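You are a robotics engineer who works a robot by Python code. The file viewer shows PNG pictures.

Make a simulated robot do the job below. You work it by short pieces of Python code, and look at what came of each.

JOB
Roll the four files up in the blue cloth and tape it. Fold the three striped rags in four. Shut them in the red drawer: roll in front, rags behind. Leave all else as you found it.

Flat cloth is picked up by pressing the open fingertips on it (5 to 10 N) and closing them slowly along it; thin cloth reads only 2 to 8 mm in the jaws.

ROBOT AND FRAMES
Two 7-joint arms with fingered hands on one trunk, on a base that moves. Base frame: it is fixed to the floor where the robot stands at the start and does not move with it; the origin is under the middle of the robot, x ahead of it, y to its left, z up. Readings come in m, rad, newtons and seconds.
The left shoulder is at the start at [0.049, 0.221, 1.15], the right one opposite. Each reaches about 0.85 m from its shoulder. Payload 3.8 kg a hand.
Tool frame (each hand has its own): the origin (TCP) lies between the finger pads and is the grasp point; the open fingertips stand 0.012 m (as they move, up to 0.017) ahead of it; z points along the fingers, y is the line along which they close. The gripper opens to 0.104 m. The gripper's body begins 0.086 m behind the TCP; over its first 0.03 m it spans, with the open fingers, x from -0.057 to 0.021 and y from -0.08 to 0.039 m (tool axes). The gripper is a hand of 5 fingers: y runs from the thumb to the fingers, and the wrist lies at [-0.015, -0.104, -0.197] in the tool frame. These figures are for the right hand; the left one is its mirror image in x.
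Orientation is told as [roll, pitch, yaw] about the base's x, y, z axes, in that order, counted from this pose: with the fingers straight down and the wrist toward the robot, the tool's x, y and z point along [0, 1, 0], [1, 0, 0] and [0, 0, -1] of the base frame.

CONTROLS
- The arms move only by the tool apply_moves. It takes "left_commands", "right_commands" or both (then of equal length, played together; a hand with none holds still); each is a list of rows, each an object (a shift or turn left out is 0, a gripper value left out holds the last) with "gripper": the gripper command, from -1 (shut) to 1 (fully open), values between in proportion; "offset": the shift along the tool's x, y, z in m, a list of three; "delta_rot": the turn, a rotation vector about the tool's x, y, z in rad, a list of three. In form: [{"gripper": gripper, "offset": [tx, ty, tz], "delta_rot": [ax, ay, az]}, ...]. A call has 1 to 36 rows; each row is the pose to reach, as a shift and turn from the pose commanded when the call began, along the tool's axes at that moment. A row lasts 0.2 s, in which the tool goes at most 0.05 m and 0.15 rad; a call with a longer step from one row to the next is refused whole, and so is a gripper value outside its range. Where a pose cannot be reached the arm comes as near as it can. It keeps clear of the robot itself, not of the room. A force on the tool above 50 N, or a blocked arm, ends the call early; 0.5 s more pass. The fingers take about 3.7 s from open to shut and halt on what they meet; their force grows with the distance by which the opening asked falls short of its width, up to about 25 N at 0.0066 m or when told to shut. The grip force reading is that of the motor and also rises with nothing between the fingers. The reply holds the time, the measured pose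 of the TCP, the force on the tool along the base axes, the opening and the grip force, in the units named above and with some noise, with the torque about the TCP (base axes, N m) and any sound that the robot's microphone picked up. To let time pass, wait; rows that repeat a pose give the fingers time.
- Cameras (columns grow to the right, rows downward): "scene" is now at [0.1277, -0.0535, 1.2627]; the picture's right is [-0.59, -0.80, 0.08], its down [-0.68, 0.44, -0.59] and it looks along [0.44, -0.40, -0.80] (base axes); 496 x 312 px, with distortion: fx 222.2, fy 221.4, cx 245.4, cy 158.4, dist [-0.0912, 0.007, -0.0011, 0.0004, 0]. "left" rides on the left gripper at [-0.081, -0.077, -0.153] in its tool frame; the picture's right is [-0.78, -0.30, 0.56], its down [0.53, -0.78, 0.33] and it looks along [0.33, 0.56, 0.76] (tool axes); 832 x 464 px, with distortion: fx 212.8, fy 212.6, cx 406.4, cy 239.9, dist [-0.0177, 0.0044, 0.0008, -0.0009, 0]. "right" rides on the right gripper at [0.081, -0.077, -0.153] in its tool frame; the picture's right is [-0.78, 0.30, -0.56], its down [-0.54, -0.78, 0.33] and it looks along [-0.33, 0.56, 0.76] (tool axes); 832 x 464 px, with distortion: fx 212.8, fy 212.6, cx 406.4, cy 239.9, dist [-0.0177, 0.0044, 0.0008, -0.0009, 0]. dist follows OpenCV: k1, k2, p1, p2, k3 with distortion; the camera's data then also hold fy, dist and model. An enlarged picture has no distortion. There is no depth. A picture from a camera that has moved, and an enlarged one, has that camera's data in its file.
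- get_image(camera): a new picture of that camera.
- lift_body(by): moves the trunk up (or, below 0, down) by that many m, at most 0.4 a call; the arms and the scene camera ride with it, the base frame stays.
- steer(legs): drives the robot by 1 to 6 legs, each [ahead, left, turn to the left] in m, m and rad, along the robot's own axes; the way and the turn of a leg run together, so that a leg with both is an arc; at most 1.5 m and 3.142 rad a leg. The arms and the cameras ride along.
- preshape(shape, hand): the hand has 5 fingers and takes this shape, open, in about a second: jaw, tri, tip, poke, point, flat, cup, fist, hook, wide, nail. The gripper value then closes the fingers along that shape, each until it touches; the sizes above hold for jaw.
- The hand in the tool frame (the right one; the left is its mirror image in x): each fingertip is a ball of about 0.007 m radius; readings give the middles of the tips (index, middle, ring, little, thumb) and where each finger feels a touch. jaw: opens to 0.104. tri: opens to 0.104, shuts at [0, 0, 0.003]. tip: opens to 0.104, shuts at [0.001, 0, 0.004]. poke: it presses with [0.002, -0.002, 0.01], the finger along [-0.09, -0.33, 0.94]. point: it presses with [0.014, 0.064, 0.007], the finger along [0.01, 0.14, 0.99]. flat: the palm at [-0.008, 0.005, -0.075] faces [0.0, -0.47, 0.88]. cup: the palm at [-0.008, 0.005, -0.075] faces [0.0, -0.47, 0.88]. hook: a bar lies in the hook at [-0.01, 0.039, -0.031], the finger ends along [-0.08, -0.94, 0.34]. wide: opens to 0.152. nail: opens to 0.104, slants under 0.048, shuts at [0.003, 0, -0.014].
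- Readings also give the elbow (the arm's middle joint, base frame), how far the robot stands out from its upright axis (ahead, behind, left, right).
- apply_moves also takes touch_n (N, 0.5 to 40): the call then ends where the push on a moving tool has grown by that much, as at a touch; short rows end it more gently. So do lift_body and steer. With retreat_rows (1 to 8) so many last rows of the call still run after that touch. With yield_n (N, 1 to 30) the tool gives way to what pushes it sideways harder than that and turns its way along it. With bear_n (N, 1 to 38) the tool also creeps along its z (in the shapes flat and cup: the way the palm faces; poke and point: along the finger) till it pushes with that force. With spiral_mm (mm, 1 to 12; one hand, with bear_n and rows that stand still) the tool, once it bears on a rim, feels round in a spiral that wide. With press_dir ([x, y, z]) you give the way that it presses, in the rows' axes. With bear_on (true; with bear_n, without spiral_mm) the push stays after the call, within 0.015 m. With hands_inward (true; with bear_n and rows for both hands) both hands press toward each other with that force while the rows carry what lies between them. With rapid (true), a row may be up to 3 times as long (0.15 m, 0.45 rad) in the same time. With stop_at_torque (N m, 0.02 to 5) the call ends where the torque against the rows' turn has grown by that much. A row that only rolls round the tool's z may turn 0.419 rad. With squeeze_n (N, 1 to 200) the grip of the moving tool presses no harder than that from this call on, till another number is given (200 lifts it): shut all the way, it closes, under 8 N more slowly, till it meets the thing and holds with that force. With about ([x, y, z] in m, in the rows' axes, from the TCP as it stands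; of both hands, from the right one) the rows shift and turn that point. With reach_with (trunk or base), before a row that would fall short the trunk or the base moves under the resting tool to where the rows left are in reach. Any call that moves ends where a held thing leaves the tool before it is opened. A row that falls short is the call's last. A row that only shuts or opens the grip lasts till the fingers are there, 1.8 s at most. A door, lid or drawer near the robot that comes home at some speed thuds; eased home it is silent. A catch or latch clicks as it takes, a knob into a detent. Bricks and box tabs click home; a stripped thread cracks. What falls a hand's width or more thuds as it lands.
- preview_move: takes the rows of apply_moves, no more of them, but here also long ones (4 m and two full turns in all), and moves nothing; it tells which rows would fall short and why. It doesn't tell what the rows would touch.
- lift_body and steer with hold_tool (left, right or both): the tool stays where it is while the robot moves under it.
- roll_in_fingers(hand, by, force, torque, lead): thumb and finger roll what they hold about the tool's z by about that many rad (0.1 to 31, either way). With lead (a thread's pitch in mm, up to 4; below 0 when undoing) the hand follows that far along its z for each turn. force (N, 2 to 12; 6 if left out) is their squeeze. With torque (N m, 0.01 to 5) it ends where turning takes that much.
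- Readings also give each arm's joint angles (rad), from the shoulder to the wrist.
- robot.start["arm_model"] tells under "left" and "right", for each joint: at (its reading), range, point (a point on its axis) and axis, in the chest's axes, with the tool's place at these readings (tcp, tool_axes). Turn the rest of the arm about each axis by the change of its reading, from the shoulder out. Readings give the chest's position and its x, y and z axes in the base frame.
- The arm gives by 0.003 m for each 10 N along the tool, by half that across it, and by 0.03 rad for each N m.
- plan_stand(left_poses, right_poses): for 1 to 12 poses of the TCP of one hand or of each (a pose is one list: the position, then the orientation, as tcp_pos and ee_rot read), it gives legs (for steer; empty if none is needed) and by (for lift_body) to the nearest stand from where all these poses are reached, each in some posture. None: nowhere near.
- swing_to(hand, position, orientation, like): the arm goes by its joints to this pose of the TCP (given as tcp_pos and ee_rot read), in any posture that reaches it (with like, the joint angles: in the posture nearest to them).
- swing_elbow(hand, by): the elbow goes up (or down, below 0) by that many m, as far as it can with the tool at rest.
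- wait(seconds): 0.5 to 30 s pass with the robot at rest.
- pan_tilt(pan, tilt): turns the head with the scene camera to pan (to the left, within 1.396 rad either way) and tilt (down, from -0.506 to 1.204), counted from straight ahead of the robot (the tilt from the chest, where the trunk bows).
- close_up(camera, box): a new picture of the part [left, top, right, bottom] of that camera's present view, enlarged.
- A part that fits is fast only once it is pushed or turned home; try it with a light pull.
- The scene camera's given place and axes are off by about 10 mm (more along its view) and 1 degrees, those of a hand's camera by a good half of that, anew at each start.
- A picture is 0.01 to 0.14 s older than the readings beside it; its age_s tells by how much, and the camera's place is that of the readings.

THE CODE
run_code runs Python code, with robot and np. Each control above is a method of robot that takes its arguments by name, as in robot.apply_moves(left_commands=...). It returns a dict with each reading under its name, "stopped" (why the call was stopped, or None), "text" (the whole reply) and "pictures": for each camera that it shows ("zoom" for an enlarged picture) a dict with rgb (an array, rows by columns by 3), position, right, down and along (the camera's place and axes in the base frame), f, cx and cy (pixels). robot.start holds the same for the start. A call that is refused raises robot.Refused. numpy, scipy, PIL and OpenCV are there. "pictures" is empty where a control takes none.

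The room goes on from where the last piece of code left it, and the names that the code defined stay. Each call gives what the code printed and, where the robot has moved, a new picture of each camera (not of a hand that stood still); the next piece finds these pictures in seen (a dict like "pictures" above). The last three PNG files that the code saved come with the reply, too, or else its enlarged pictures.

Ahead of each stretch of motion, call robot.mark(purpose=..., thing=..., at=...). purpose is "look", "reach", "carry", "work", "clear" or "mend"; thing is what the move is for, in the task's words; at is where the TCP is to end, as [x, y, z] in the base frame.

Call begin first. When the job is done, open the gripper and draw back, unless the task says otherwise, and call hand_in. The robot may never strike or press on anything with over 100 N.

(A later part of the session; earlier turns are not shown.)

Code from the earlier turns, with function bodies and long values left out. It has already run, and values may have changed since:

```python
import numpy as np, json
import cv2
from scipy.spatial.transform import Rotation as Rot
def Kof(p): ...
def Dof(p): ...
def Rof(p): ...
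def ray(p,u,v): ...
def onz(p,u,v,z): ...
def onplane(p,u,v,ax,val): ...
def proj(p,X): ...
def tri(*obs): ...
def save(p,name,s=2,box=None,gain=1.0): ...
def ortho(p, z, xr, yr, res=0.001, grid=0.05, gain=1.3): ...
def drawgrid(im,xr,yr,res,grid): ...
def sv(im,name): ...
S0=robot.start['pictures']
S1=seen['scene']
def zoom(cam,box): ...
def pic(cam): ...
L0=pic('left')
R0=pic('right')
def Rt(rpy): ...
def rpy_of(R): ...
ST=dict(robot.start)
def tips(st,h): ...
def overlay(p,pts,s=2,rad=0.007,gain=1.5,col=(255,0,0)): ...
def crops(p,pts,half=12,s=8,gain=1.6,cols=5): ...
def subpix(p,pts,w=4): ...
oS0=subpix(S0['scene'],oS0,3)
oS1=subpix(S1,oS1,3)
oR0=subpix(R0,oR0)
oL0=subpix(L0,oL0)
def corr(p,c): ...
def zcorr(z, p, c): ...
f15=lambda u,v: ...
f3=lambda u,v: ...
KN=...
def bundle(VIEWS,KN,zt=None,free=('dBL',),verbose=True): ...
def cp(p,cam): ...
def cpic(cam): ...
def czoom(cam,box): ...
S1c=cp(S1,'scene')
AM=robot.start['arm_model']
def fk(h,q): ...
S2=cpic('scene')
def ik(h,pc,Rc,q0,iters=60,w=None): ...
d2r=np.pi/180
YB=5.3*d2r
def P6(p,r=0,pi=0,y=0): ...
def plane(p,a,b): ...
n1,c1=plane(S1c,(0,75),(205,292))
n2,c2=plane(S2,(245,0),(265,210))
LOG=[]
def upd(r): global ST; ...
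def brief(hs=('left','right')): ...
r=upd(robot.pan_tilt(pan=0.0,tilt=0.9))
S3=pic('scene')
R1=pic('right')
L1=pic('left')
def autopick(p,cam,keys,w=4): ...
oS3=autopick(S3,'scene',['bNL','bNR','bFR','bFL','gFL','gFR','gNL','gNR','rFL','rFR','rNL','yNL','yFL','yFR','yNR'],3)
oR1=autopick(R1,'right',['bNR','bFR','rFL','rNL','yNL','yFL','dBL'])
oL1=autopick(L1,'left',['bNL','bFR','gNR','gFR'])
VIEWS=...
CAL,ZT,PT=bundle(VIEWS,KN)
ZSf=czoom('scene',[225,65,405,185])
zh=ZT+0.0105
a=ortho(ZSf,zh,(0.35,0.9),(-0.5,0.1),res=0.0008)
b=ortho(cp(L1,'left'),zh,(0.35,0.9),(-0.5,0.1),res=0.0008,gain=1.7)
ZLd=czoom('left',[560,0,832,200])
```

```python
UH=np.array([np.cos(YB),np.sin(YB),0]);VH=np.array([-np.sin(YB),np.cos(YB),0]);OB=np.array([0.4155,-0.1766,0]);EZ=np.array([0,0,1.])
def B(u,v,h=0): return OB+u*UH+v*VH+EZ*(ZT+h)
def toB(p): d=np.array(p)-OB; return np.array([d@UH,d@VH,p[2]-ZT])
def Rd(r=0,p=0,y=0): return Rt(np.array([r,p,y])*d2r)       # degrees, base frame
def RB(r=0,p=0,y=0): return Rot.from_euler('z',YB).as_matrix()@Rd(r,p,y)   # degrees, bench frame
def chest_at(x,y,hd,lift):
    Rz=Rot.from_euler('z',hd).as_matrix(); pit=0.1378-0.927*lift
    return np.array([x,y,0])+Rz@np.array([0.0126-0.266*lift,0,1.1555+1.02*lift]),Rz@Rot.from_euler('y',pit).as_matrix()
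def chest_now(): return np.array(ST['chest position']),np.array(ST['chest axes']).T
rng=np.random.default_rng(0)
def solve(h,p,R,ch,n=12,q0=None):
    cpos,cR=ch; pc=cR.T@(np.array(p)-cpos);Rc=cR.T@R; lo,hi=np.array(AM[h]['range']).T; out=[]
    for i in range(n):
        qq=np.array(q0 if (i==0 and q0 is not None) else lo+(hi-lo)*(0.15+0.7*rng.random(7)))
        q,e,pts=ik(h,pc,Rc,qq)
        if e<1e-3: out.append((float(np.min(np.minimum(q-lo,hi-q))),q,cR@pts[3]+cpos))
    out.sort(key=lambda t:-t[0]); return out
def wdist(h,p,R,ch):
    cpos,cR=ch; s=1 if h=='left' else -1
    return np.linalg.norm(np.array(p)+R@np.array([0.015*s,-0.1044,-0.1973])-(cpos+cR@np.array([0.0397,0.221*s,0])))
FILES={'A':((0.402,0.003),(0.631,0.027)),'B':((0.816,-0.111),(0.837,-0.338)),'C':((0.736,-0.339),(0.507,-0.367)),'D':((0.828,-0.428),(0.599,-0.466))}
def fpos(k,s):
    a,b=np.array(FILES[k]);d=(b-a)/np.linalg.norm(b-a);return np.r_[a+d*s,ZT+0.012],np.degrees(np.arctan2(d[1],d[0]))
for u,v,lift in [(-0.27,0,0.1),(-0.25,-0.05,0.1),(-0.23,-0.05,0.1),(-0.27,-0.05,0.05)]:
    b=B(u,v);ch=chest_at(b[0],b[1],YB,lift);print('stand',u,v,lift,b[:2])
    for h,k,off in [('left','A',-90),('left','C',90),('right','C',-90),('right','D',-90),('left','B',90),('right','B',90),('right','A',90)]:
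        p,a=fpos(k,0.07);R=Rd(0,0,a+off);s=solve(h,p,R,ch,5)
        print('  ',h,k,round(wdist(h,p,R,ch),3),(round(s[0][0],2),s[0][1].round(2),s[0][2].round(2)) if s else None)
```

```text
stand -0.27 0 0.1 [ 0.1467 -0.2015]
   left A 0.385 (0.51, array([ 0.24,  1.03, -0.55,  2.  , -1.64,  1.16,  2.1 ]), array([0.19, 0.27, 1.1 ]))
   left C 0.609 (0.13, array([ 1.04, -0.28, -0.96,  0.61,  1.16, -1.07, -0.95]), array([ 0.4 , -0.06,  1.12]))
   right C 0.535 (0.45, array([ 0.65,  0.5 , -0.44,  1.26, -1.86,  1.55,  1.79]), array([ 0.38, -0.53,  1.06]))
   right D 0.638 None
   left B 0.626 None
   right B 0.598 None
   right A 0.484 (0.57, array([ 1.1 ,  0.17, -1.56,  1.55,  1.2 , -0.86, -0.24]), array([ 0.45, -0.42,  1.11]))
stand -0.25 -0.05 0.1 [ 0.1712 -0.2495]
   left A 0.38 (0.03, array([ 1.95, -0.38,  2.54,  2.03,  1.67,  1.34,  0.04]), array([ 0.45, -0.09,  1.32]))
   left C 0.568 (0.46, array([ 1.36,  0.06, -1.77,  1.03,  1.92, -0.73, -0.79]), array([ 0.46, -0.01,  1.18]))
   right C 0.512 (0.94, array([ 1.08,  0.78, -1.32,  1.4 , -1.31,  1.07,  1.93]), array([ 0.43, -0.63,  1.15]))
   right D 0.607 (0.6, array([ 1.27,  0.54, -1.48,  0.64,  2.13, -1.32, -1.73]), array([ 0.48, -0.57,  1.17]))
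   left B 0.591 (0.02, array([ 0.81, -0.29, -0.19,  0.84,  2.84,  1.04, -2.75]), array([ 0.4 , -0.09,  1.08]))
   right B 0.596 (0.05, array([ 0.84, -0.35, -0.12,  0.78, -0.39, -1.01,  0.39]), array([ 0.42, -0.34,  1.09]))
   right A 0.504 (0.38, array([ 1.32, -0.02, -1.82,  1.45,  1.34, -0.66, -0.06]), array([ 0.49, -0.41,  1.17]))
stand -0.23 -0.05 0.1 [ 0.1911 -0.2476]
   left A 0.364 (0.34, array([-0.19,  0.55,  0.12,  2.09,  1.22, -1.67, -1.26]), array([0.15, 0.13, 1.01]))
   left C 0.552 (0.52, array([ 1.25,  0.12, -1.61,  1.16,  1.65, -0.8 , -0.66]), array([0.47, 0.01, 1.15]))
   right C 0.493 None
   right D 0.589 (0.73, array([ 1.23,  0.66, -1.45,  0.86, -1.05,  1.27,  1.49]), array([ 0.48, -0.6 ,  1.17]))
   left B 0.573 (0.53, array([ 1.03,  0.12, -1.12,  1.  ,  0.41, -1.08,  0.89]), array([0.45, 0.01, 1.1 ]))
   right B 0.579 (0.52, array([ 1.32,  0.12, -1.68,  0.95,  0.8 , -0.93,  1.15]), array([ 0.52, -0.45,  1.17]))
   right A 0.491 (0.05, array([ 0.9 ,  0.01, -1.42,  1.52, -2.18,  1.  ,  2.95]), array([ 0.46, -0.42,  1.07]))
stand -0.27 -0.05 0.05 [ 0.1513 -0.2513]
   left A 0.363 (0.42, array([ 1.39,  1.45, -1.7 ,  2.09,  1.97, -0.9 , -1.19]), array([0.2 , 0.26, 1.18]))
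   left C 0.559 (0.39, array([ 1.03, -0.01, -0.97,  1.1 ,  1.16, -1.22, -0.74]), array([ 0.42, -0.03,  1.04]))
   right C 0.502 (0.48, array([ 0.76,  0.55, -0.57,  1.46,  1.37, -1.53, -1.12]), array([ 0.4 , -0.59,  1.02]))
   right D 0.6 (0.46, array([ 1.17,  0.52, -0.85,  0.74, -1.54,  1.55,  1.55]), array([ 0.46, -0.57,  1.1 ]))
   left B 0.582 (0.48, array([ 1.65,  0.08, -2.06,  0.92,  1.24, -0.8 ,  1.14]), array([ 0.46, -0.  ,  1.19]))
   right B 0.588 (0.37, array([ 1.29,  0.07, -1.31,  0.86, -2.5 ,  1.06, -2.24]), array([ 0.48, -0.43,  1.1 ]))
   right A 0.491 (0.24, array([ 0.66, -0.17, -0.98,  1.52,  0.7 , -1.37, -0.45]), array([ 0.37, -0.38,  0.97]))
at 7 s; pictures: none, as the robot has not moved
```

```python
from scipy.spatial.transform import Slerp
R1c=cp(R1,'right');S3c=cp(S3,'scene')
for x in(0.05,0.1,0.15,0.2): print(x,[np.round(proj(R1c,(x,y,z))[0]).tolist() for y,z in[(0,0.84),(-0.1,0.84),(0,0.7),(0,0.5)]])
print('chest silhouette',[onz(S3c,230,271,z) for z in(1.2,1.1,0.86)],S3c['position'])
CMD={};GR={'left':1.0,'right':1.0}
def meas(h): return np.array(ST[h+'_tcp_pos']),Rt(ST[h+'_ee_rot'])
def sync(hs=('left','right')):
    for h in hs: CMD[h]=meas(h)
sync()
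def gof(w): return float(np.clip(2*w/0.104-1,-1,1))
def dense(h,wps,rad=0.04,start=None):
    # wps: list of (p,R or None); corners are rounded
    P=[np.array((start or CMD[h])[0])];Rs=[(start or CMD[h])[1]]
    for w in wps: P.append(np.array(w[0],float));Rs.append(Rs[-1] if w[1] is None else w[1])
    rot=Rot.from_matrix(np.array(Rs));P=np.array(P)
    seg=np.array([max(np.linalg.norm(P[i+1]-P[i]),(rot[i].inv()*rot[i+1]).magnitude()*0.31,1e-5) for i in range(len(P)-1)])
    s=np.r_[0,np.cumsum(seg)];N=400;t=np.linspace(0,s[-1],N)
    X=np.stack([np.interp(t,s,P[:,k]) for k in range(3)],1);Q=Slerp(s,rot)(np.clip(t,0,s[-1])).as_quat()
    for i in range(1,N):
        if Q[i]@Q[i-1]<0:Q[i]*=-1
    if rad>0 and len(P)>2:
        k=int(min(N//3,rad/(s[-1]/N)))
        if k>0:
            def sm(A):
                Ap=np.vstack([2*A[0]-A[k:0:-1],A,2*A[-1]-A[-2:-k-2:-1]]);w=np.bartlett(2*k+3)[1:-1];w/=w.sum()
                return np.stack([np.convolve(Ap[:,j],w,'valid') for j in range(A.shape[1])],1)
            X=sm(X);Q=sm(Q)
    return X,Rot.from_quat(Q),s[-1]
def profile(n,ease=True):
    v=np.ones(n)
    if ease and n>=4:
        v[0]=0.5;v[-1]=0.35
        if n>=7: v[1]=0.85;v[-2]=0.7
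    return np.cumsum(v)/v.sum()
def nrows(L,step,ease=True):
    n=1
    while np.max(np.diff(np.r_[0,profile(n,ease)]))*L>step: n+=1
    return n
def sample(d,fr):
    X,Rr,L=d;i=np.clip(np.array(fr)*(len(X)-1),0,len(X)-1);ii=np.arange(len(X))
    return list(zip(np.stack([np.interp(i,ii,X[:,k]) for k in range(3)],1),Slerp(ii,Rr)(i).as_matrix()))
def torows(h,poses,gs=None):
    p0,R0_=CMD[h];out=[]
    for i,(p,R) in enumerate(poses):
        row={'offset':[float(a) for a in R0_.T@(p-p0)],'delta_rot':[float(a) for a in Rot.from_matrix(R0_.T@R).as_rotvec()]}
        if gs is not None and gs[i] is not None: row['gripper']=float(np.clip(gs[i],-1,1))
        out.append(row)
    return out
def extra(r):
    keys=[k for k in r if k not in('pictures','text')]
    for ln in r['text'].split('\n'):
        k=ln.split(':')[0]
        if k not in robot.start and ln.strip(): print('  >',ln)
def play(poses,gs=None,quiet=False,**kw):
    # poses: {hand:[(p,R)..]}
    gs=gs or {};n=len(next(iter(poses.values())));r=None
    for a in range(0,n,36):
        args={h+'_commands':torows(h,poses[h][a:a+36],gs[h][a:a+36] if h in gs else None) for h in poses}
        r=upd(robot.apply_moves(**args,**kw));extra(r)
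        for h in poses:
            tp,tR=poses[h][a:a+36][-1];mp,mR=meas(h)
            e=np.linalg.norm(tp-mp);er=Rot.from_matrix(tR.T@mR).magnitude()
            if r['stopped'] or 'bear_n' in kw or 'yield_n' in kw or e>0.006 or er>0.04:
                CMD[h]=(mp,tR if er<0.015 else mR)
                if not r['stopped'] and not quiet and 'bear_n' not in kw: print('  off',h,np.round(mp-tp,4),round(er,3))
            else: CMD[h]=(np.array(tp),tR)
        if r['stopped']: break
    return r
def plan(step=0.04,rad=0.04,ease=True,n=None,**hands):
    D={h:dense(h,w,rad) for h,w in hands.items()}
    n=n or max(nrows(d[2],step,ease) for d in D.values())
    return {h:sample(d,profile(n,ease)) for h,d in D.items()}
def prev(poses,every=2):
    n=len(next(iter(poses.values())));every=max(every,int(np.ceil(n/35)));idx=sorted(set(list(range(every-1,n,every))+[n-1]))
    r=robot.preview_move(**{h+'_commands':torows(h,[poses[h][i] for i in idx]) for h in poses});print('preview',n,'rows:',r['text']);return r
def go(step=0.04,rad=0.04,ease=True,g=None,n=None,kw={},**hands):
    P=plan(step,rad,ease,n,**hands);n=len(next(iter(P.values())))
    gs={h:[gof(w)]*n for h,w in (g or {}).items()}
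    return play(P,gs,**kw)
def base_now(): return np.array(ST['robot x, y, heading'])
def leg_to(x,y,hd):
    b=base_now();dth=hd-b[2];d=np.array([x-b[0],y-b[1]]);a=b[2]+dth/2
    l=np.array([[np.cos(a),np.sin(a)],[-np.sin(a),np.cos(a)]])@d/np.sinc(dth/2/np.pi)
    return [float(l[0]),float(l[1]),float(dth)]
b=B(-0.24,-0.05);print(b,leg_to(b[0],b[1],YB))
```

```text
0.05 [[-17620007.0, 1333708.0], [-39080.0, 8637.0], [-2482.0, 656.0], [-177.0, 365.0]]
0.1 [[-141403.0, 109.0], [-3995.0, 800.0], [-920.0, 346.0], [-88.0, 320.0]]
0.15 [[-11721.0, -753.0], [-905.0, 287.0], [-420.0, 250.0], [-26.0, 286.0]]
0.2 [[-2330.0, -218.0], [-308.0, 194.0], [-205.0, 204.0], [20.0, 259.0]]
chest silhouette [array([ 0.1151, -0.0014,  1.2   ]), array([0.1288, 0.005 , 1.1   ]), array([0.1616, 0.0201, 0.86  ])] [ 0.0908 -0.0126  1.3778]
[ 0.1811 -0.2486  0.8612] [0.1725246576385085, -0.2562241441040267, 0.09550245035569947]
at 7 s; pictures: none, as the robot has not moved
```

```python
robot.mark(purpose='reach',thing='files',at=[0.74,-0.25,1.02])
r=upd(robot.steer(legs=[leg_to(b[0],b[1],YB)]));extra(r);sync();brief();print(base_now(),ST['chest position'])
```

```text
t=9.3 stop=None
 L p=[0.7336, -0.251, 1.0212] rpy=[0.3 0.5 5. ] F=[0.1, 0.0, -0.2] open=0.1037 gf=0.0 elb=[ 0.41 -0.04  1.08] q=[ 0.9  -0.07 -0.75  1.44  0.09 -1.64  0.74]
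 R p=[0.5096, -0.6592, 1.007] rpy=[0.  0.1 5.3] F=[0.1, -0.1, -0.3] open=0.1037 gf=0.1 elb=[ 0.2  -0.67  1.46] q=[ 0.3   2.45 -1.01  2.35  1.12  0.01  0.87]
[ 0.1738 -0.2433  0.096 ] [0.1578, -0.2479, 1.2573]
at 9 s; pictures: scene, right, left
```

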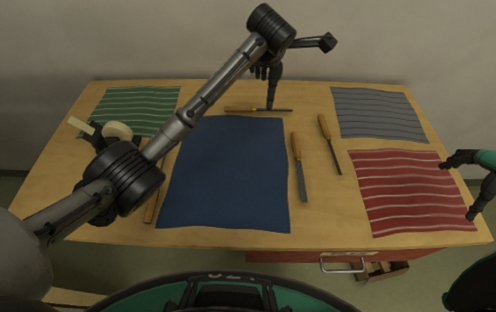

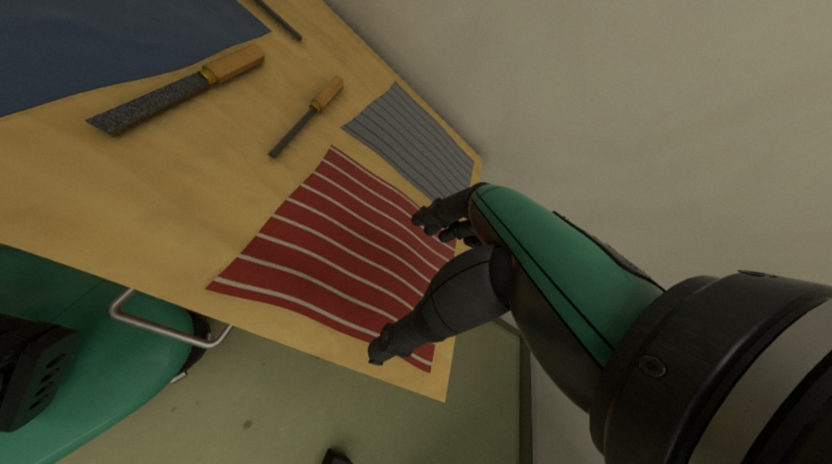

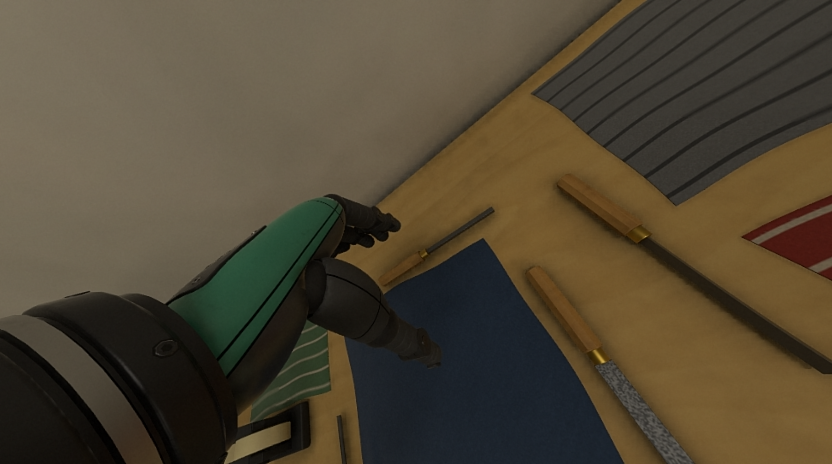

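```python
S4=pic('scene');R2=pic('right');L2=pic('left')
oS4=autopick(S4,'scene',['bNL','bNR','bFR','gFL','gFR','rFL','rFR','rNL','rNR','yNL','yFL','yFR','yNR'],3)
oR2=autopick(R2,'right',['bFR','rFL','rNL','rNR','yNL','yFL'],5)
oL2=autopick(L2,'left',['bFR','gNR','yFL','yNL','rFL'],5)
sv(crops(S4,oS4),'a.png');sv(np.vstack([crops(R2,oR2),crops(L2,oL2)]),'b.png')
pC,aC=fpos('C',0.068);pB,aB=fpos('B',0.068);pD,aD=fpos('D',0.068);pA,aA=fpos('A',0.062)
print(pC,aC,pB,aB,pD,aD,pA,aA)
RC=Rd(0,0,aC+270);RBf=Rd(0,0,aB+90)
P=plan(right=[(pC+[0,-0.05,0.11],Rd(0,0,80)),(pC+[0,0,0.05],RC)],left=[(pB+[-0.01,0.03,0.10],RBf),(pB+[0,0,0.05],RBf)]);prev(P)
```

```text
scene {'bNL': [0.9, -0.6], 'bNR': [-0.4, -0.5], 'bFR': [-0.3, 0.3], 'gFL': [0.5, -0.4], 'gFR': [-0.1, 0.2], 'rFL': [-0.2, -0.1], 'rFR': [0.5, 0.4], 'rNL': [-0.3, -0.5], 'rNR': [0.4, -0.3], 'yNL': [-0.2, -0.2], 'yFL': [-0.3, 0.2], 'yFR': [-1.2, -0.9], 'yNR': [-0.2, 0.2]}
right {'bFR': [1.1, -2.2], 'rFL': [0.2, -2.1], 'rNL': [-3.6, -1.8], 'rNR': [2.1, 0.2], 'yNL': [0.5, -1.8], 'yFL': [4.1, -2.2]}
left {'bFR': [-0.1, 0.3], 'gNR': [0.4, 0.2], 'yFL': [-0.7, 1.0], 'yNL': [0.2, 2.4], 'rFL': [-2.0, 1.8]}
[ 0.6685 -0.3473  0.8732] -173.02900419277054 [ 0.8223 -0.1787  0.8732] -84.71455325061741 [ 0.7609 -0.4391  0.8732] -170.5782555327207 [0.4637 0.0095 0.8732] 5.982956502816054
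preview 14 rows: every row is in reach
left fingertips at the last pose, as now bent (base frame): [[0.88, -0.178, 0.921], [0.879, -0.161, 0.92], [0.879, -0.144, 0.924], [0.874, -0.13, 0.943], [0.763, -0.183, 0.922]]
right fingertips at the last pose, as now bent (base frame): [[0.655, -0.29, 0.921], [0.672, -0.287, 0.92], [0.689, -0.285, 0.924], [0.704, -0.285, 0.943], [0.675, -0.405, 0.922]]
at 9 s; pictures: scene, a.png, b.png
```

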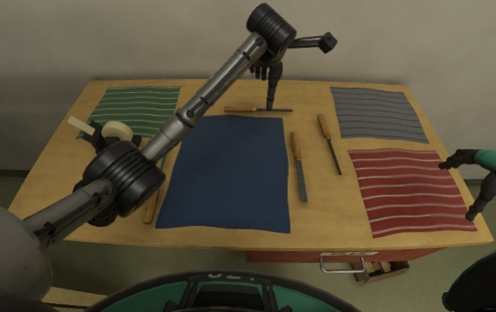

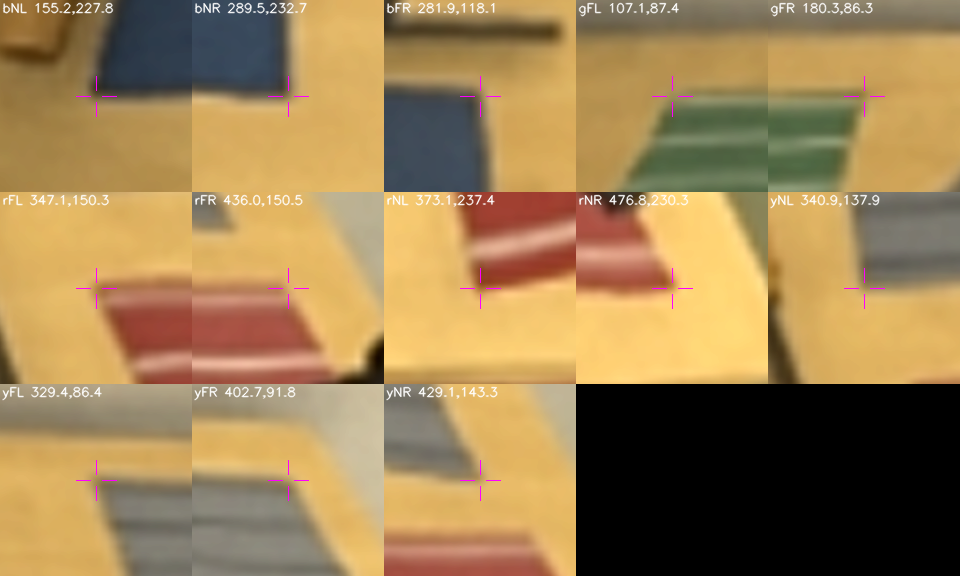

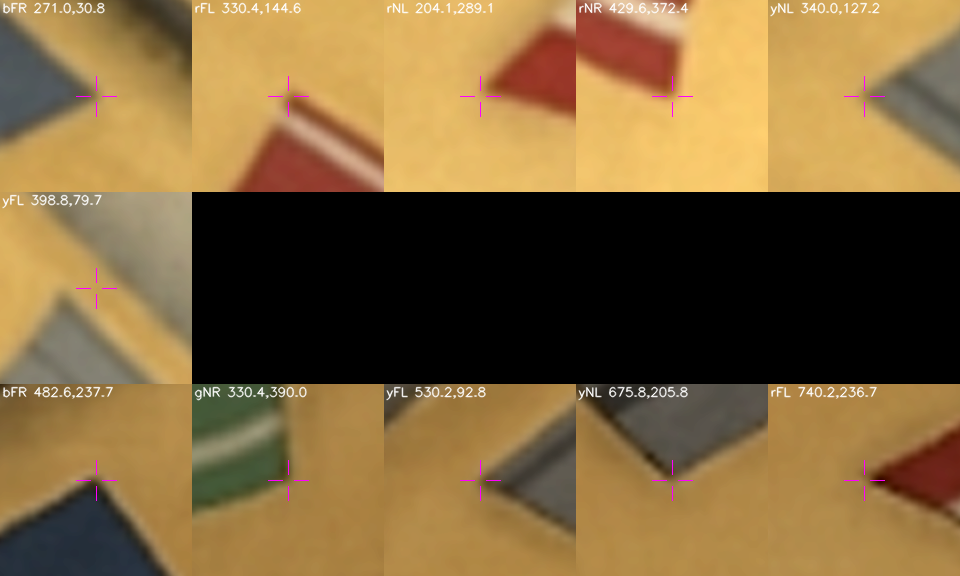

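```python
oR2.update(rNL=(204.9,288.6),yFL=(394.4,80.7)); oS4.update(yFR=(403.2,92.0))
VIEWS+=[('scene',S4,oS4),('right',R2,oR2),('left',L2,oL2)]
CAL,ZT,PT=bundle(VIEWS,KN,verbose=False);print(CAL,ZT)
robot.mark(purpose='reach',thing='files',at=list(pC+[0,0,0.05]))
r=play(P,{h:[gof(0.046)]*14 for h in P});brief();print(ST['left_fingertips'],ST['right_fingertips'],ST['chest position'])
def hview(h,c,half=0.09,z=0.011,res=0.0003,gain=1.7,p=None,grid=0.02):
    p=p or cpic(h)
    uv=proj(p,[np.r_[c[0]+a*half,c[1]+b*half,ZT+z] for a in(-1,1) for b in(-1,1)])
    im=ortho(p,ZT+z,(c[0]-half,c[0]+half),(c[1]-half,c[1]+half),res=res,grid=grid,gain=gain)
    return im
def mk(im,c,half,res,pts,col=(255,0,0),r=4):
    for X in pts: cv2.circle(im,(int((c[1]+half-X[1])/res),int((c[0]+half-X[0])/res)),r,col,1,cv2.LINE_AA)
    return im
ims=[]
for h,c,k in(('left',pB,'B'),('right',pC,'C')):
    im=hview(h,c); mk(im,c,0.09,0.0003,[fpos(k,s)[0] for s in(0,0.03,0.068,0.095,0.12,0.15)]); mk(im,c,0.09,0.0003,tips(ST,h),(0,255,0),23); ims.append(im)
sv(np.hstack(ims),'a.png')
```

```text
{'scene': array([-0.0065, -0.0173, -0.031 ,  0.0134,  0.0043, -0.016 ]), 'left': array([-0.0033, -0.0062, -0.0034,  0.0009,  0.0004,  0.0049]), 'right': array([-0.0051,  0.0034, -0.0033,  0.0003,  0.0056,  0.0111])} 0.8617334934836589
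  > left joints allow a turn about the tool's z of: [1.047, -0.698]
  > right joints allow a turn about the tool's z of: [0.698, 0.0]
t=12.5 stop=None
 L p=[0.8218, -0.1784, 0.9235] rpy=[ 0.  -0.2  5.4] F=[-0.2, 0.4, -0.2] open=0.0462 gf=0.2 elb=[ 0.42 -0.02  1.1 ] q=[ 0.96 -0.02 -0.74  0.97  0.18 -1.19  0.66]
 R p=[0.6682, -0.346, 0.9243] rpy=[ 0.2 -0.1 96.9] F=[0.0, -0.2, 0.2] open=0.0459 gf=0.0 elb=[ 0.48 -0.59  1.32] q=[-1.16  2.56  0.58  1.48 -0.18  0.72  1.46]
[[-0.0062, 0.0296, 0.0043], [0.0105, 0.0302, 0.004], [0.0272, 0.0313, -0.0001], [0.0433, 0.0321, -0.0116], [-0.0003, -0.0311, 0.0025]] [[0.0063, 0.0298, 0.0044], [-0.011, 0.0296, 0.0041], [-0.0264, 0.0306, 0.0], [-0.0431, 0.0324, -0.0116], [-0.0003, -0.0315, 0.0032]] [0.1571, -0.2466, 1.2565]
at 12 s; pictures: scene, right, left, a.png
```

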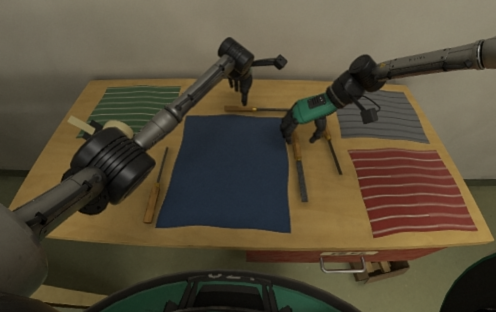

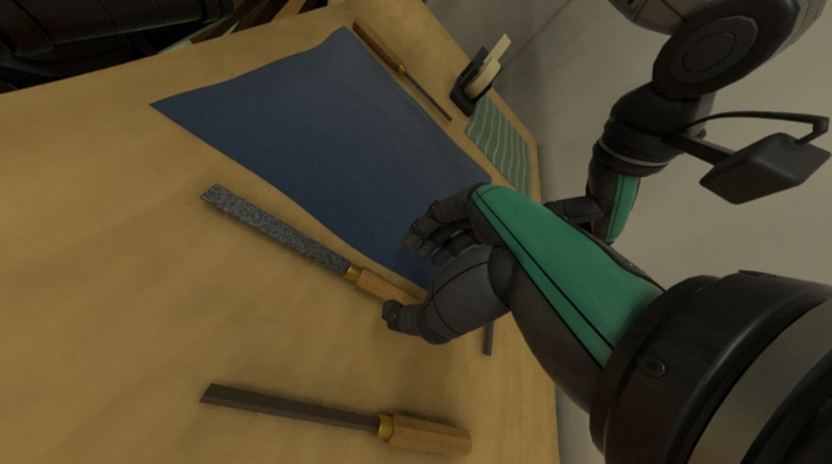

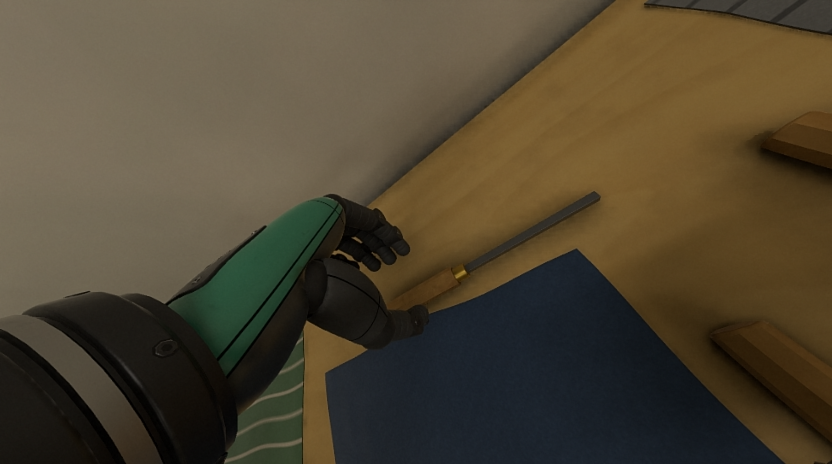

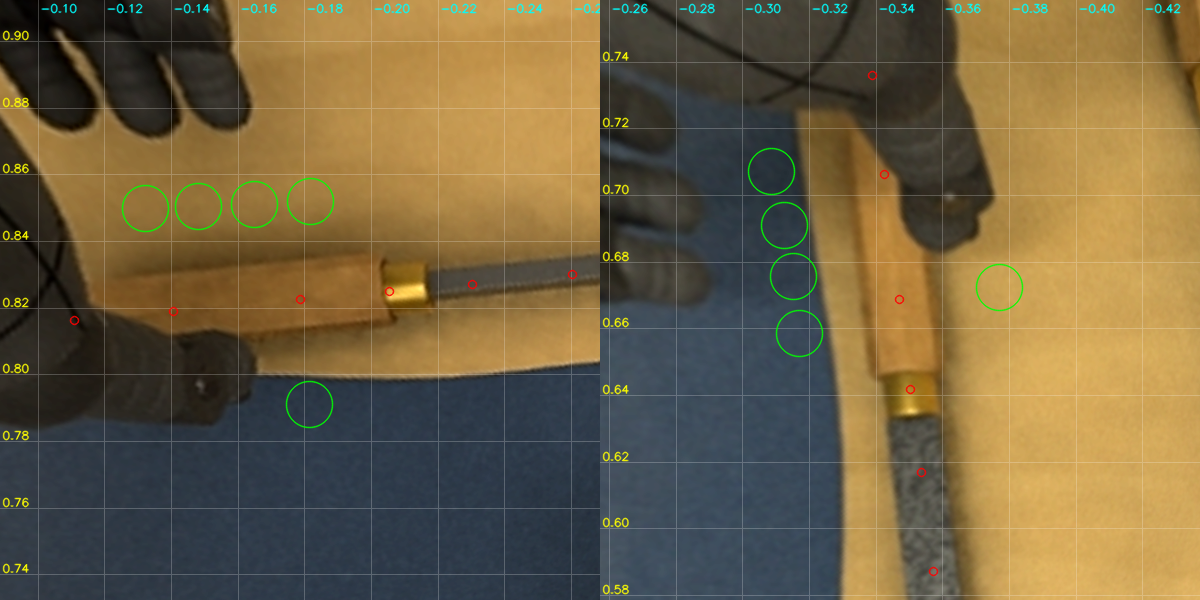

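```python
gB=np.array([0.8240,-0.1787,ZT+0.0155]);gC=np.array([0.6700,-0.3480,ZT+0.0155])
P=plan(step=0.012,right=[(gC,RC)],left=[(gB,RBf)]);prev(P)
robot.mark(purpose='reach',thing='files',at=list(gC))
r=play(P,touch_n=2.5);brief()
def hold(h,n=1): return [CMD[h]]*n
def grip(hs,w,n=1,**kw):
    hs=[hs] if isinstance(hs,str) else hs
    return play({h:hold(h,n) for h in hs},{h:[gof(w)]*n for h in hs},**kw)
if not r['stopped']:
    r=grip(['left','right'],0.0,squeeze_n=10);brief()
```

```text
preview 5 rows: right hand would fall short: row 1, 2, 3 (row 1: joint 1, 2 at its end (1 is at the shoulder); short by 0.015 m and 0.0 rad; another posture of the arm reaches the last pose; with reach_with the robot looks for a place from which the rows are in reach)
left fingertips at the last pose, as now bent (base frame): [[0.854, -0.181, 0.874], [0.852, -0.164, 0.874], [0.852, -0.148, 0.878], [0.852, -0.132, 0.89], [0.792, -0.181, 0.875]]
right fingertips at the last pose, as now bent (base frame): [[0.66, -0.318, 0.874], [0.677, -0.316, 0.874], [0.693, -0.313, 0.879], [0.708, -0.309, 0.891], [0.673, -0.378, 0.876]]
  > right hand out of reach, approached as far as the arm can: row 1 (row 1: joint 1, 2 at its end (1 is at the shoulder); short by 0.004 m and 0.0 rad)
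  > left joints allow a turn about the tool's z of: [1.047, -0.698]
  > right joints allow a turn about the tool's z of: [0.698, 0.0]
  off right [-0.0018  0.0012  0.045 ] 0.007
  off left [-0.0019  0.0008  0.0411] 0.005
t=13.2 stop=None
 L p=[0.8221, -0.1779, 0.9183] rpy=[-0.1 -0.2  5.3] F=[-0.1, 0.1, 0.2] open=0.0462 gf=0.1 elb=[ 0.42 -0.03  1.1 ] q=[ 0.96 -0.02 -0.74  0.96  0.18 -1.18  0.66]
 R p=[0.6682, -0.3468, 0.9222] rpy=[-0.4 -0.1 96.9] F=[0.0, -0.1, 0.2] open=0.0459 gf=0.1 elb=[ 0.47 -0.59  1.32] q=[-1.16  2.56  0.58  1.49 -0.19  0.71  1.45]
  > left_mean force: [-0.05, 0.13, 0.09]
  > right_mean force: [0.07, 0.03, 0.02]
  > left joints allow a turn about the tool's z of: [1.047, -0.698]
  > right joints allow a turn about the tool's z of: [0.698, 0.0]
t=15.5 stop=None
 L p=[0.8222, -0.1776, 0.9184] rpy=[-0.1 -0.2  5.4] F=[0.0, 0.1, 0.2] open=0.0000 gf=3.0 elb=[ 0.42 -0.03  1.1 ] q=[ 0.96 -0.02 -0.74  0.96  0.18 -1.18  0.66]
 R p=[0.6683, -0.3472, 0.9218] rpy=[-0.3 -0.1 96.9] F=[0.1, 0.0, 0.1] open=0.0000 gf=10.2 elb=[ 0.47 -0.59  1.32] q=[-1.16  2.55  0.58  1.49 -0.19  0.71  1.45]
at 16 s; pictures: scene, right, left
```

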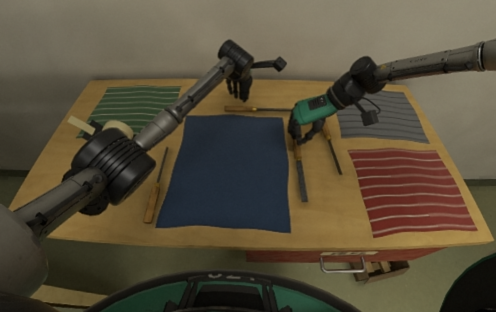

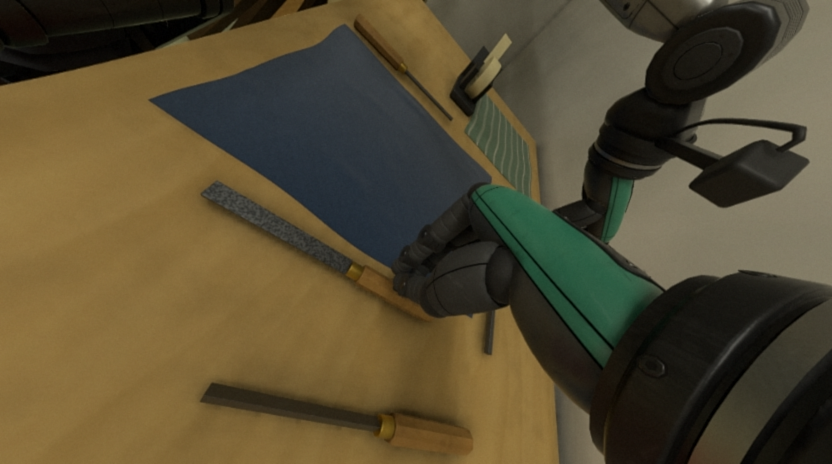

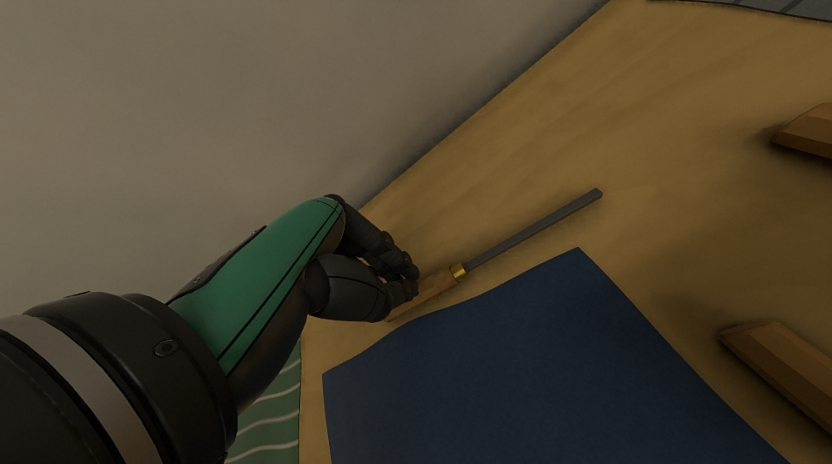

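```python
def fkw(h,q,ch=None):
    cpos,cR=ch or chest_now();p,R,pts,axs=fk(h,q);return cR@p+cpos,cR@R,pts@cR.T+cpos
q0=np.array(ST['right_joint angles'])
pS=pC+[0,-0.01,0.10]
qs,e,_=ik('right',chest_now()[1].T@(pS-chest_now()[0]),chest_now()[1].T@RC,q0);print(qs,e)
sols=solve('right',pS,RC,chest_now(),30)
for m,q,el in sols[:14]:
    tr_=np.array([fkw('right',qs+(q-qs)*t)[0] for t in np.linspace(0,1,21)])
    print(round(m,2),q.round(2),el.round(2),'zmin',tr_[:,2].min().round(3),'dev',np.linalg.norm(tr_-pS,axis=1).max().round(3),tr_[10].round(2))
```

```text
[-1.0196  2.5222  0.5451  1.5439 -0.1965  0.7882  1.5045] 3.563682136156912e-05
0.91 [ 1.44  0.91 -1.57  1.54 -1.09  1.1   2.  ] [ 0.44 -0.66  1.22] zmin 0.942 dev 0.335 [ 0.63 -0.67  0.99]
0.8 [ 1.23  0.89 -1.28  1.54 -1.25  1.21  2.05] [ 0.43 -0.65  1.18] zmin 0.942 dev 0.325 [ 0.63 -0.67  1.  ]
0.64 [ 0.99  0.81 -0.93  1.54  1.7  -1.36 -1.05] [ 0.42 -0.64  1.14] zmin 0.916 dev 0.482 [ 0.77 -0.82  1.07]
0.58 [ 0.91  0.76 -0.8   1.54 -1.52  1.43  2.1 ] [ 0.42 -0.63  1.12] zmin 0.937 dev 0.312 [ 0.62 -0.66  1.  ]
0.52 [ 0.85  0.71 -0.71  1.54  1.56 -1.49 -1.05] [ 0.42 -0.62  1.11] zmin 0.911 dev 0.487 [ 0.78 -0.82  1.08]
0.5 [ 0.83  0.7  -0.68  1.54 -1.61  1.51  2.1 ] [ 0.42 -0.62  1.1 ] zmin 0.934 dev 0.31 [ 0.62 -0.66  1.  ]
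0.41 [ 0.76  0.62 -0.55  1.54  1.44 -1.59 -1.05] [ 0.41 -0.6   1.09] zmin 0.906 dev 0.494 [ 0.78 -0.83  1.08]
0.33 [ 0.7   0.53 -0.42  1.54 -1.81  1.68  2.07] [ 0.41 -0.58  1.07] zmin 0.925 dev 0.31 [ 0.61 -0.66  0.99]
0.27 [ 0.68  0.47 -0.35  1.54  1.26 -1.74 -1.09] [ 0.41 -0.57  1.06] zmin 0.897 dev 0.508 [ 0.77 -0.84  1.08]
0.02 [ 2.1   0.65 -2.55  1.54 -0.27  0.8   1.55] [ 0.46 -0.6   1.34] zmin 0.928 dev 0.336 [ 0.64 -0.61  0.95]
0.02 [-1.13  2.41  0.75  1.54  2.68 -0.83 -1.47] [ 0.45 -0.62  1.32] zmin 0.958 dev 0.171 [ 0.83 -0.37  1.02]
0.02 [-1.    2.55  0.51  1.54 -0.14  0.78  1.47] [ 0.46 -0.59  1.36] zmin 0.973 dev 0.0 [ 0.67 -0.36  0.97]
0.02 [-1.13  2.41  0.75  1.54 -0.46  0.83  1.68] [ 0.45 -0.62  1.32] zmin 0.973 dev 0.003 [ 0.67 -0.35  0.97]
0.02 [ 0.61  0.16 -0.03  1.54 -2.24  1.99  1.92] [ 0.4  -0.49  1.03] zmin 0.906 dev 0.329 [ 0.6  -0.68  0.98]
at 16 s; pictures: none, as the robot has not moved
```

```python
class Stop(Exception): pass
def check(poses):
    n=len(next(iter(poses.values())));every=max(1,int(np.ceil(n/35)));idx=sorted(set(list(range(every-1,n,every))+[n-1]))
    r=robot.preview_move(**{h+'_commands':torows(h,[poses[h][i] for i in idx]) for h in poses})
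    t=r['text'].split('\n')
    if 'every row is in reach' not in t[0]: print('PREVIEW',n,'rows:',[x for x in t if 'fingertips at' not in x]); return False
    return True
def extra(r):
    for ln in r['text'].split('\n'):
        k=ln.split(':')[0]
        if k not in robot.start and ln.strip() and 'joints allow' not in ln: print('  >',ln)
def run(P,gs=None,force=False,**kw):
    if not check(P) and not force: raise Stop('preview')
    r=play(P,gs,**kw)
    if 'out of reach' in r['text'] and not force: brief(); raise Stop('short')
    return r
def go(step=0.04,rad=0.04,ease=True,g=None,n=None,kw={},force=False,**hands):
    P=plan(step,rad,ease,n,**hands);n=len(next(iter(P.values())))
    return run(P,{h:[gof(w)]*n for h,w in (g or {}).items()},force,**kw)
robot.mark(purpose='mend',thing='files (right arm at its shoulder limit)',at=[0.64,-0.44,0.99])
go(step=0.025,right=[(CMD['right'][0]+[0,-0.01,0.04],None),(np.array([0.64,-0.44,0.99]),RC)],left=[(np.r_[gB[:2],ZT+0.057],RBf)],g={'left':0.044,'right':0.044});brief()
try:
    r=upd(robot.swing_to(hand='right',position=[float(a) for a in pC+[0,-0.01,0.10]],orientation=[float(a) for a in rpy_of(RC)],like=[1.23,0.89,-1.28,1.54,-1.25,1.21,2.05]));extra(r);sync(['right']);brief()
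except robot.Refused as e: print('refused',e)
```

```text
t=17.4 stop=None
 L p=[0.8235, -0.1785, 0.9184] rpy=[-0.1 -0.2  5.4] F=[0.0, 0.0, 0.1] open=0.0427 gf=0.2 elb=[ 0.42 -0.03  1.1 ] q=[ 0.97 -0.02 -0.74  0.95  0.18 -1.17  0.66]
 R p=[0.639, -0.4402, 0.9896] rpy=[-0.4 -0.1 96.9] F=[0.0, 0.2, -0.3] open=0.0439 gf=0.0 elb=[ 0.41 -0.65  1.37] q=[-0.83  2.31  0.38  1.67 -0.27  0.86  1.43]
t=21.4 stop=None
 L p=[0.8237, -0.1784, 0.9179] rpy=[-0.1 -0.2  5.4] F=[-0.1, 0.1, 0.0] open=0.0427 gf=0.2 elb=[ 0.42 -0.03  1.1 ] q=[ 0.97 -0.03 -0.74  0.94  0.18 -1.17  0.66]
 R p=[0.6685, -0.3576, 0.9725] rpy=[ 0.1 -0.2 97. ] F=[0.1, -0.1, 0.0] open=0.0439 gf=0.1 elb=[ 0.43 -0.65  1.18] q=[ 1.2   0.88 -1.25  1.54 -1.26  1.22  2.05]
at 21 s; pictures: scene, right, left
```

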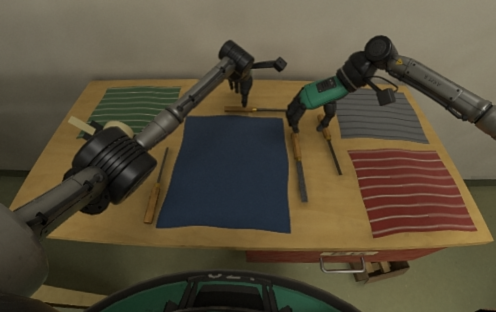

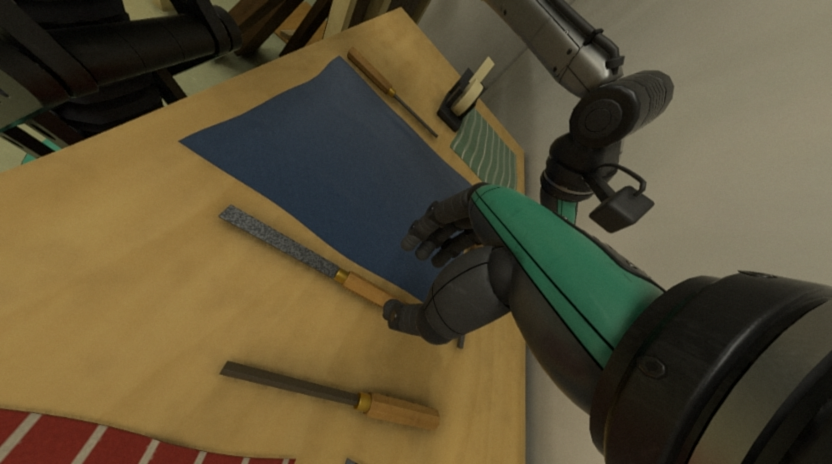

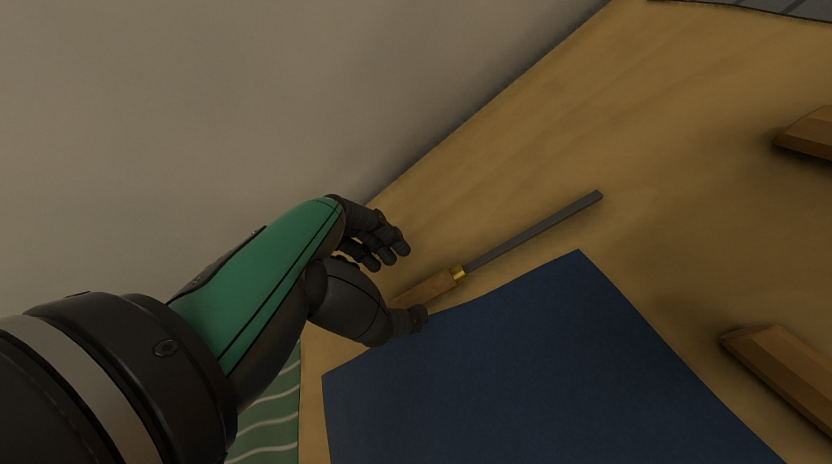

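```python
robot.mark(purpose='reach',thing='files',at=list(gC))
go(step=0.03,right=[(np.r_[gC[:2],ZT+0.07],RC),(np.r_[gC[:2],ZT+0.034],RC)],left=[(np.r_[gB[:2],ZT+0.034],RBf)],rad=0.015)
r=go(step=0.01,right=[(gC,RC)],left=[(gB,RBf)],ease=False,kw=dict(touch_n=2.5));brief()
ZLa=czoom('left',[330,220,480,340]);ZRa=czoom('right',[330,220,480,340])
sv(np.vstack([np.clip(ZLa['rgb']*2.0,0,255).astype(np.uint8),np.clip(ZRa['rgb']*1.7,0,255).astype(np.uint8)]),'a.png')
```

```text
t=23.7 stop=None
 L p=[0.8238, -0.1784, 0.8765] rpy=[ 0.  -0.3  5.3] F=[-0.1, 0.1, 0.0] open=0.0427 gf=0.0 elb=[ 0.42 -0.03  1.1 ] q=[ 0.97 -0.03 -0.84  0.83  0.22 -1.05  0.71]
 R p=[0.6701, -0.3484, 0.8775] rpy=[ 0.1  0.3 97. ] F=[0.1, 0.0, 0.0] open=0.0439 gf=0.1 elb=[ 0.43 -0.63  1.15] q=[ 1.08  0.79 -1.3   1.4  -1.31  1.09  1.93]
at 24 s; pictures: scene, right, left, a.png
```

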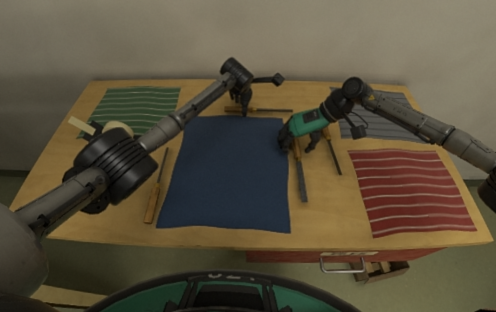

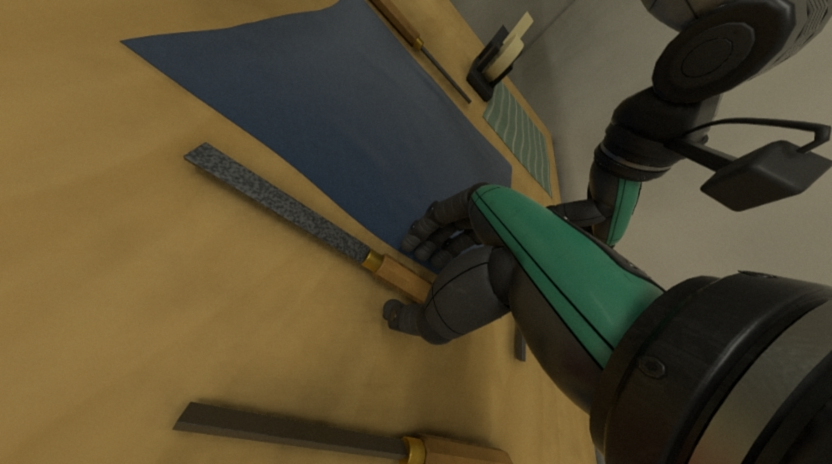

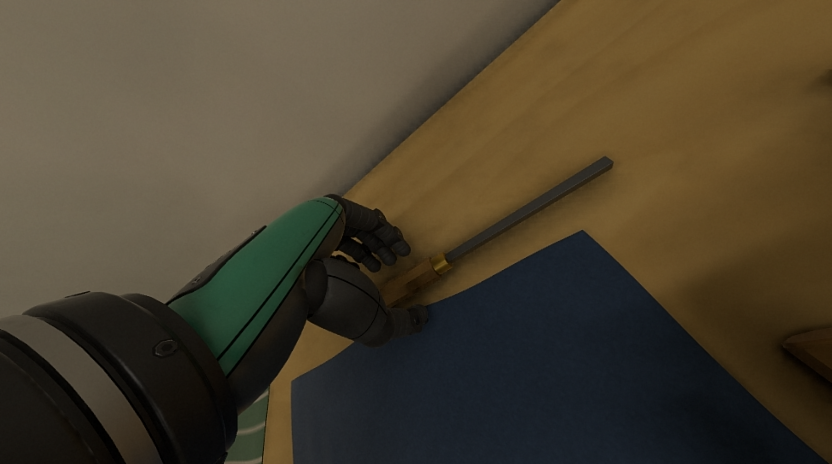

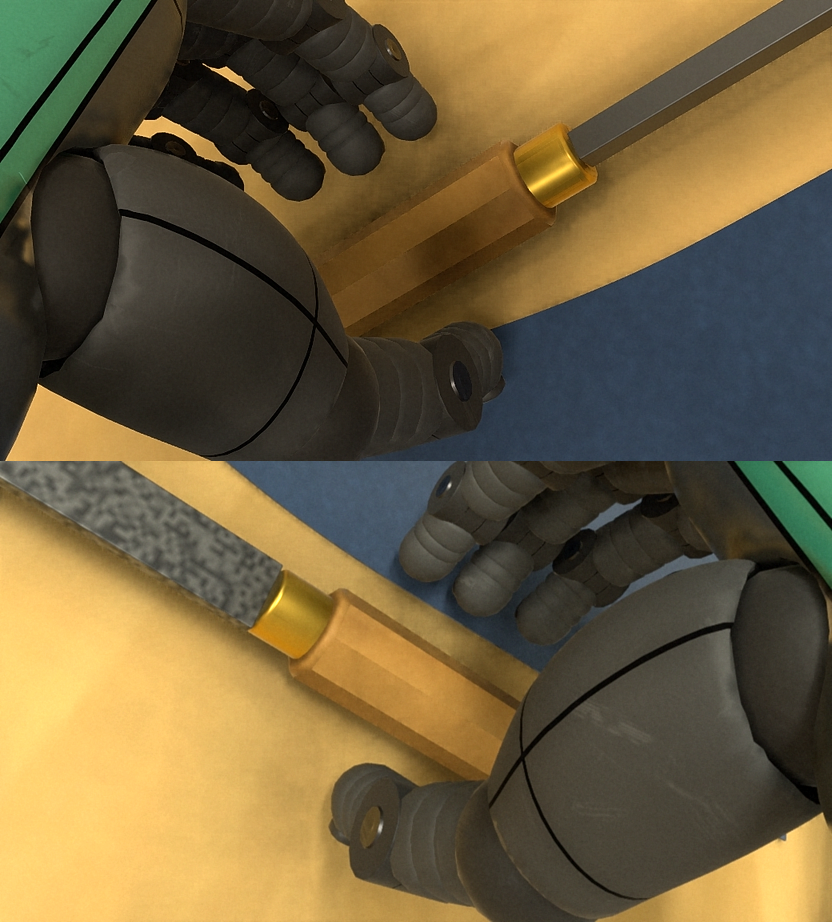

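```python
r=grip(['left','right'],0.0,squeeze_n=10);brief();print(ST['left_fingertips'],ST['right_fingertips'])
if min(ST['left_opening'],ST['right_opening'])>0.01:
    robot.mark(purpose='carry',thing='files',at=list(gC+[0,0,0.05]))
    go(step=0.025,right=[(gC+[0,0,0.05],RC)],left=[(gB+[0,0,0.05],RBf)]);brief()
```

```text
> left_mean force: [-0.27, 0.11, 1.4]
  > left_touch: [[-0.006, 0.0087, 0.0075], -, [0.0316, 0.0078, 0.0068], -, [0.0005, -0.0077, 0.0067]]
  > right_mean force: [0.15, -0.09, 0.42]
  > right_touch: [[0.0068, 0.0082, 0.0058], [-0.0103, 0.0073, 0.0049], [-0.0276, 0.0062, 0.0044], -, [-0.0009, -0.0118, 0.0046]]
t=25.6 stop=None
 L p=[0.8239, -0.179, 0.8795] rpy=[-0.1 -0.4  5.3] F=[-0.8, 0.0, 4.9] open=0.0131 gf=5.0 elb=[ 0.42 -0.03  1.1 ] q=[ 0.97 -0.02 -0.83  0.84  0.22 -1.05  0.71]
 R p=[0.6695, -0.3476, 0.8783] rpy=[ 0.   0.3 97. ] F=[0.2, -0.2, 1.4] open=0.0116 gf=9.6 elb=[ 0.43 -0.63  1.15] q=[ 1.08  0.78 -1.3   1.4  -1.31  1.09  1.93]
[[-0.006, 0.0116, 0.0035], [0.011, 0.0145, 0.0028], [0.0275, 0.0098, 0.0004], [0.0432, 0.0121, -0.0122], [-0.0005, -0.0113, 0.0015]] [[0.0057, 0.0127, 0.0057], [-0.0114, 0.0133, 0.0036], [-0.0284, 0.0095, 0.0011], [-0.0427, 0.0087, -0.0122], [0.0001, -0.0172, 0.0027]]
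  > stopped in row 3 (left hand): the held thing left the tool; the commanded pose is now the measured one
t=26.5 stop=stopped in row 3 (left hand): the held thing left the tool; the commanded pose is now the measured one
 L p=[0.8231, -0.1786, 0.9188] rpy=[-0.1 -0.2  5.4] F=[-0.1, 0.1, -0.2] open=0.0019 gf=0.1 elb=[ 0.42 -0.02  1.1 ] q=[ 0.99  0.   -0.81  0.94  0.23 -1.16  0.69]
 R p=[0.6699, -0.3478, 0.9198] rpy=[ 0.1  0.3 97. ] F=[0.1, -0.2, -0.2] open=0.0019 gf=0.1 elb=[ 0.43 -0.64  1.16] q=[ 1.13  0.82 -1.28  1.47 -1.31  1.14  2.  ]
at 27 s; pictures: scene, right, left
```

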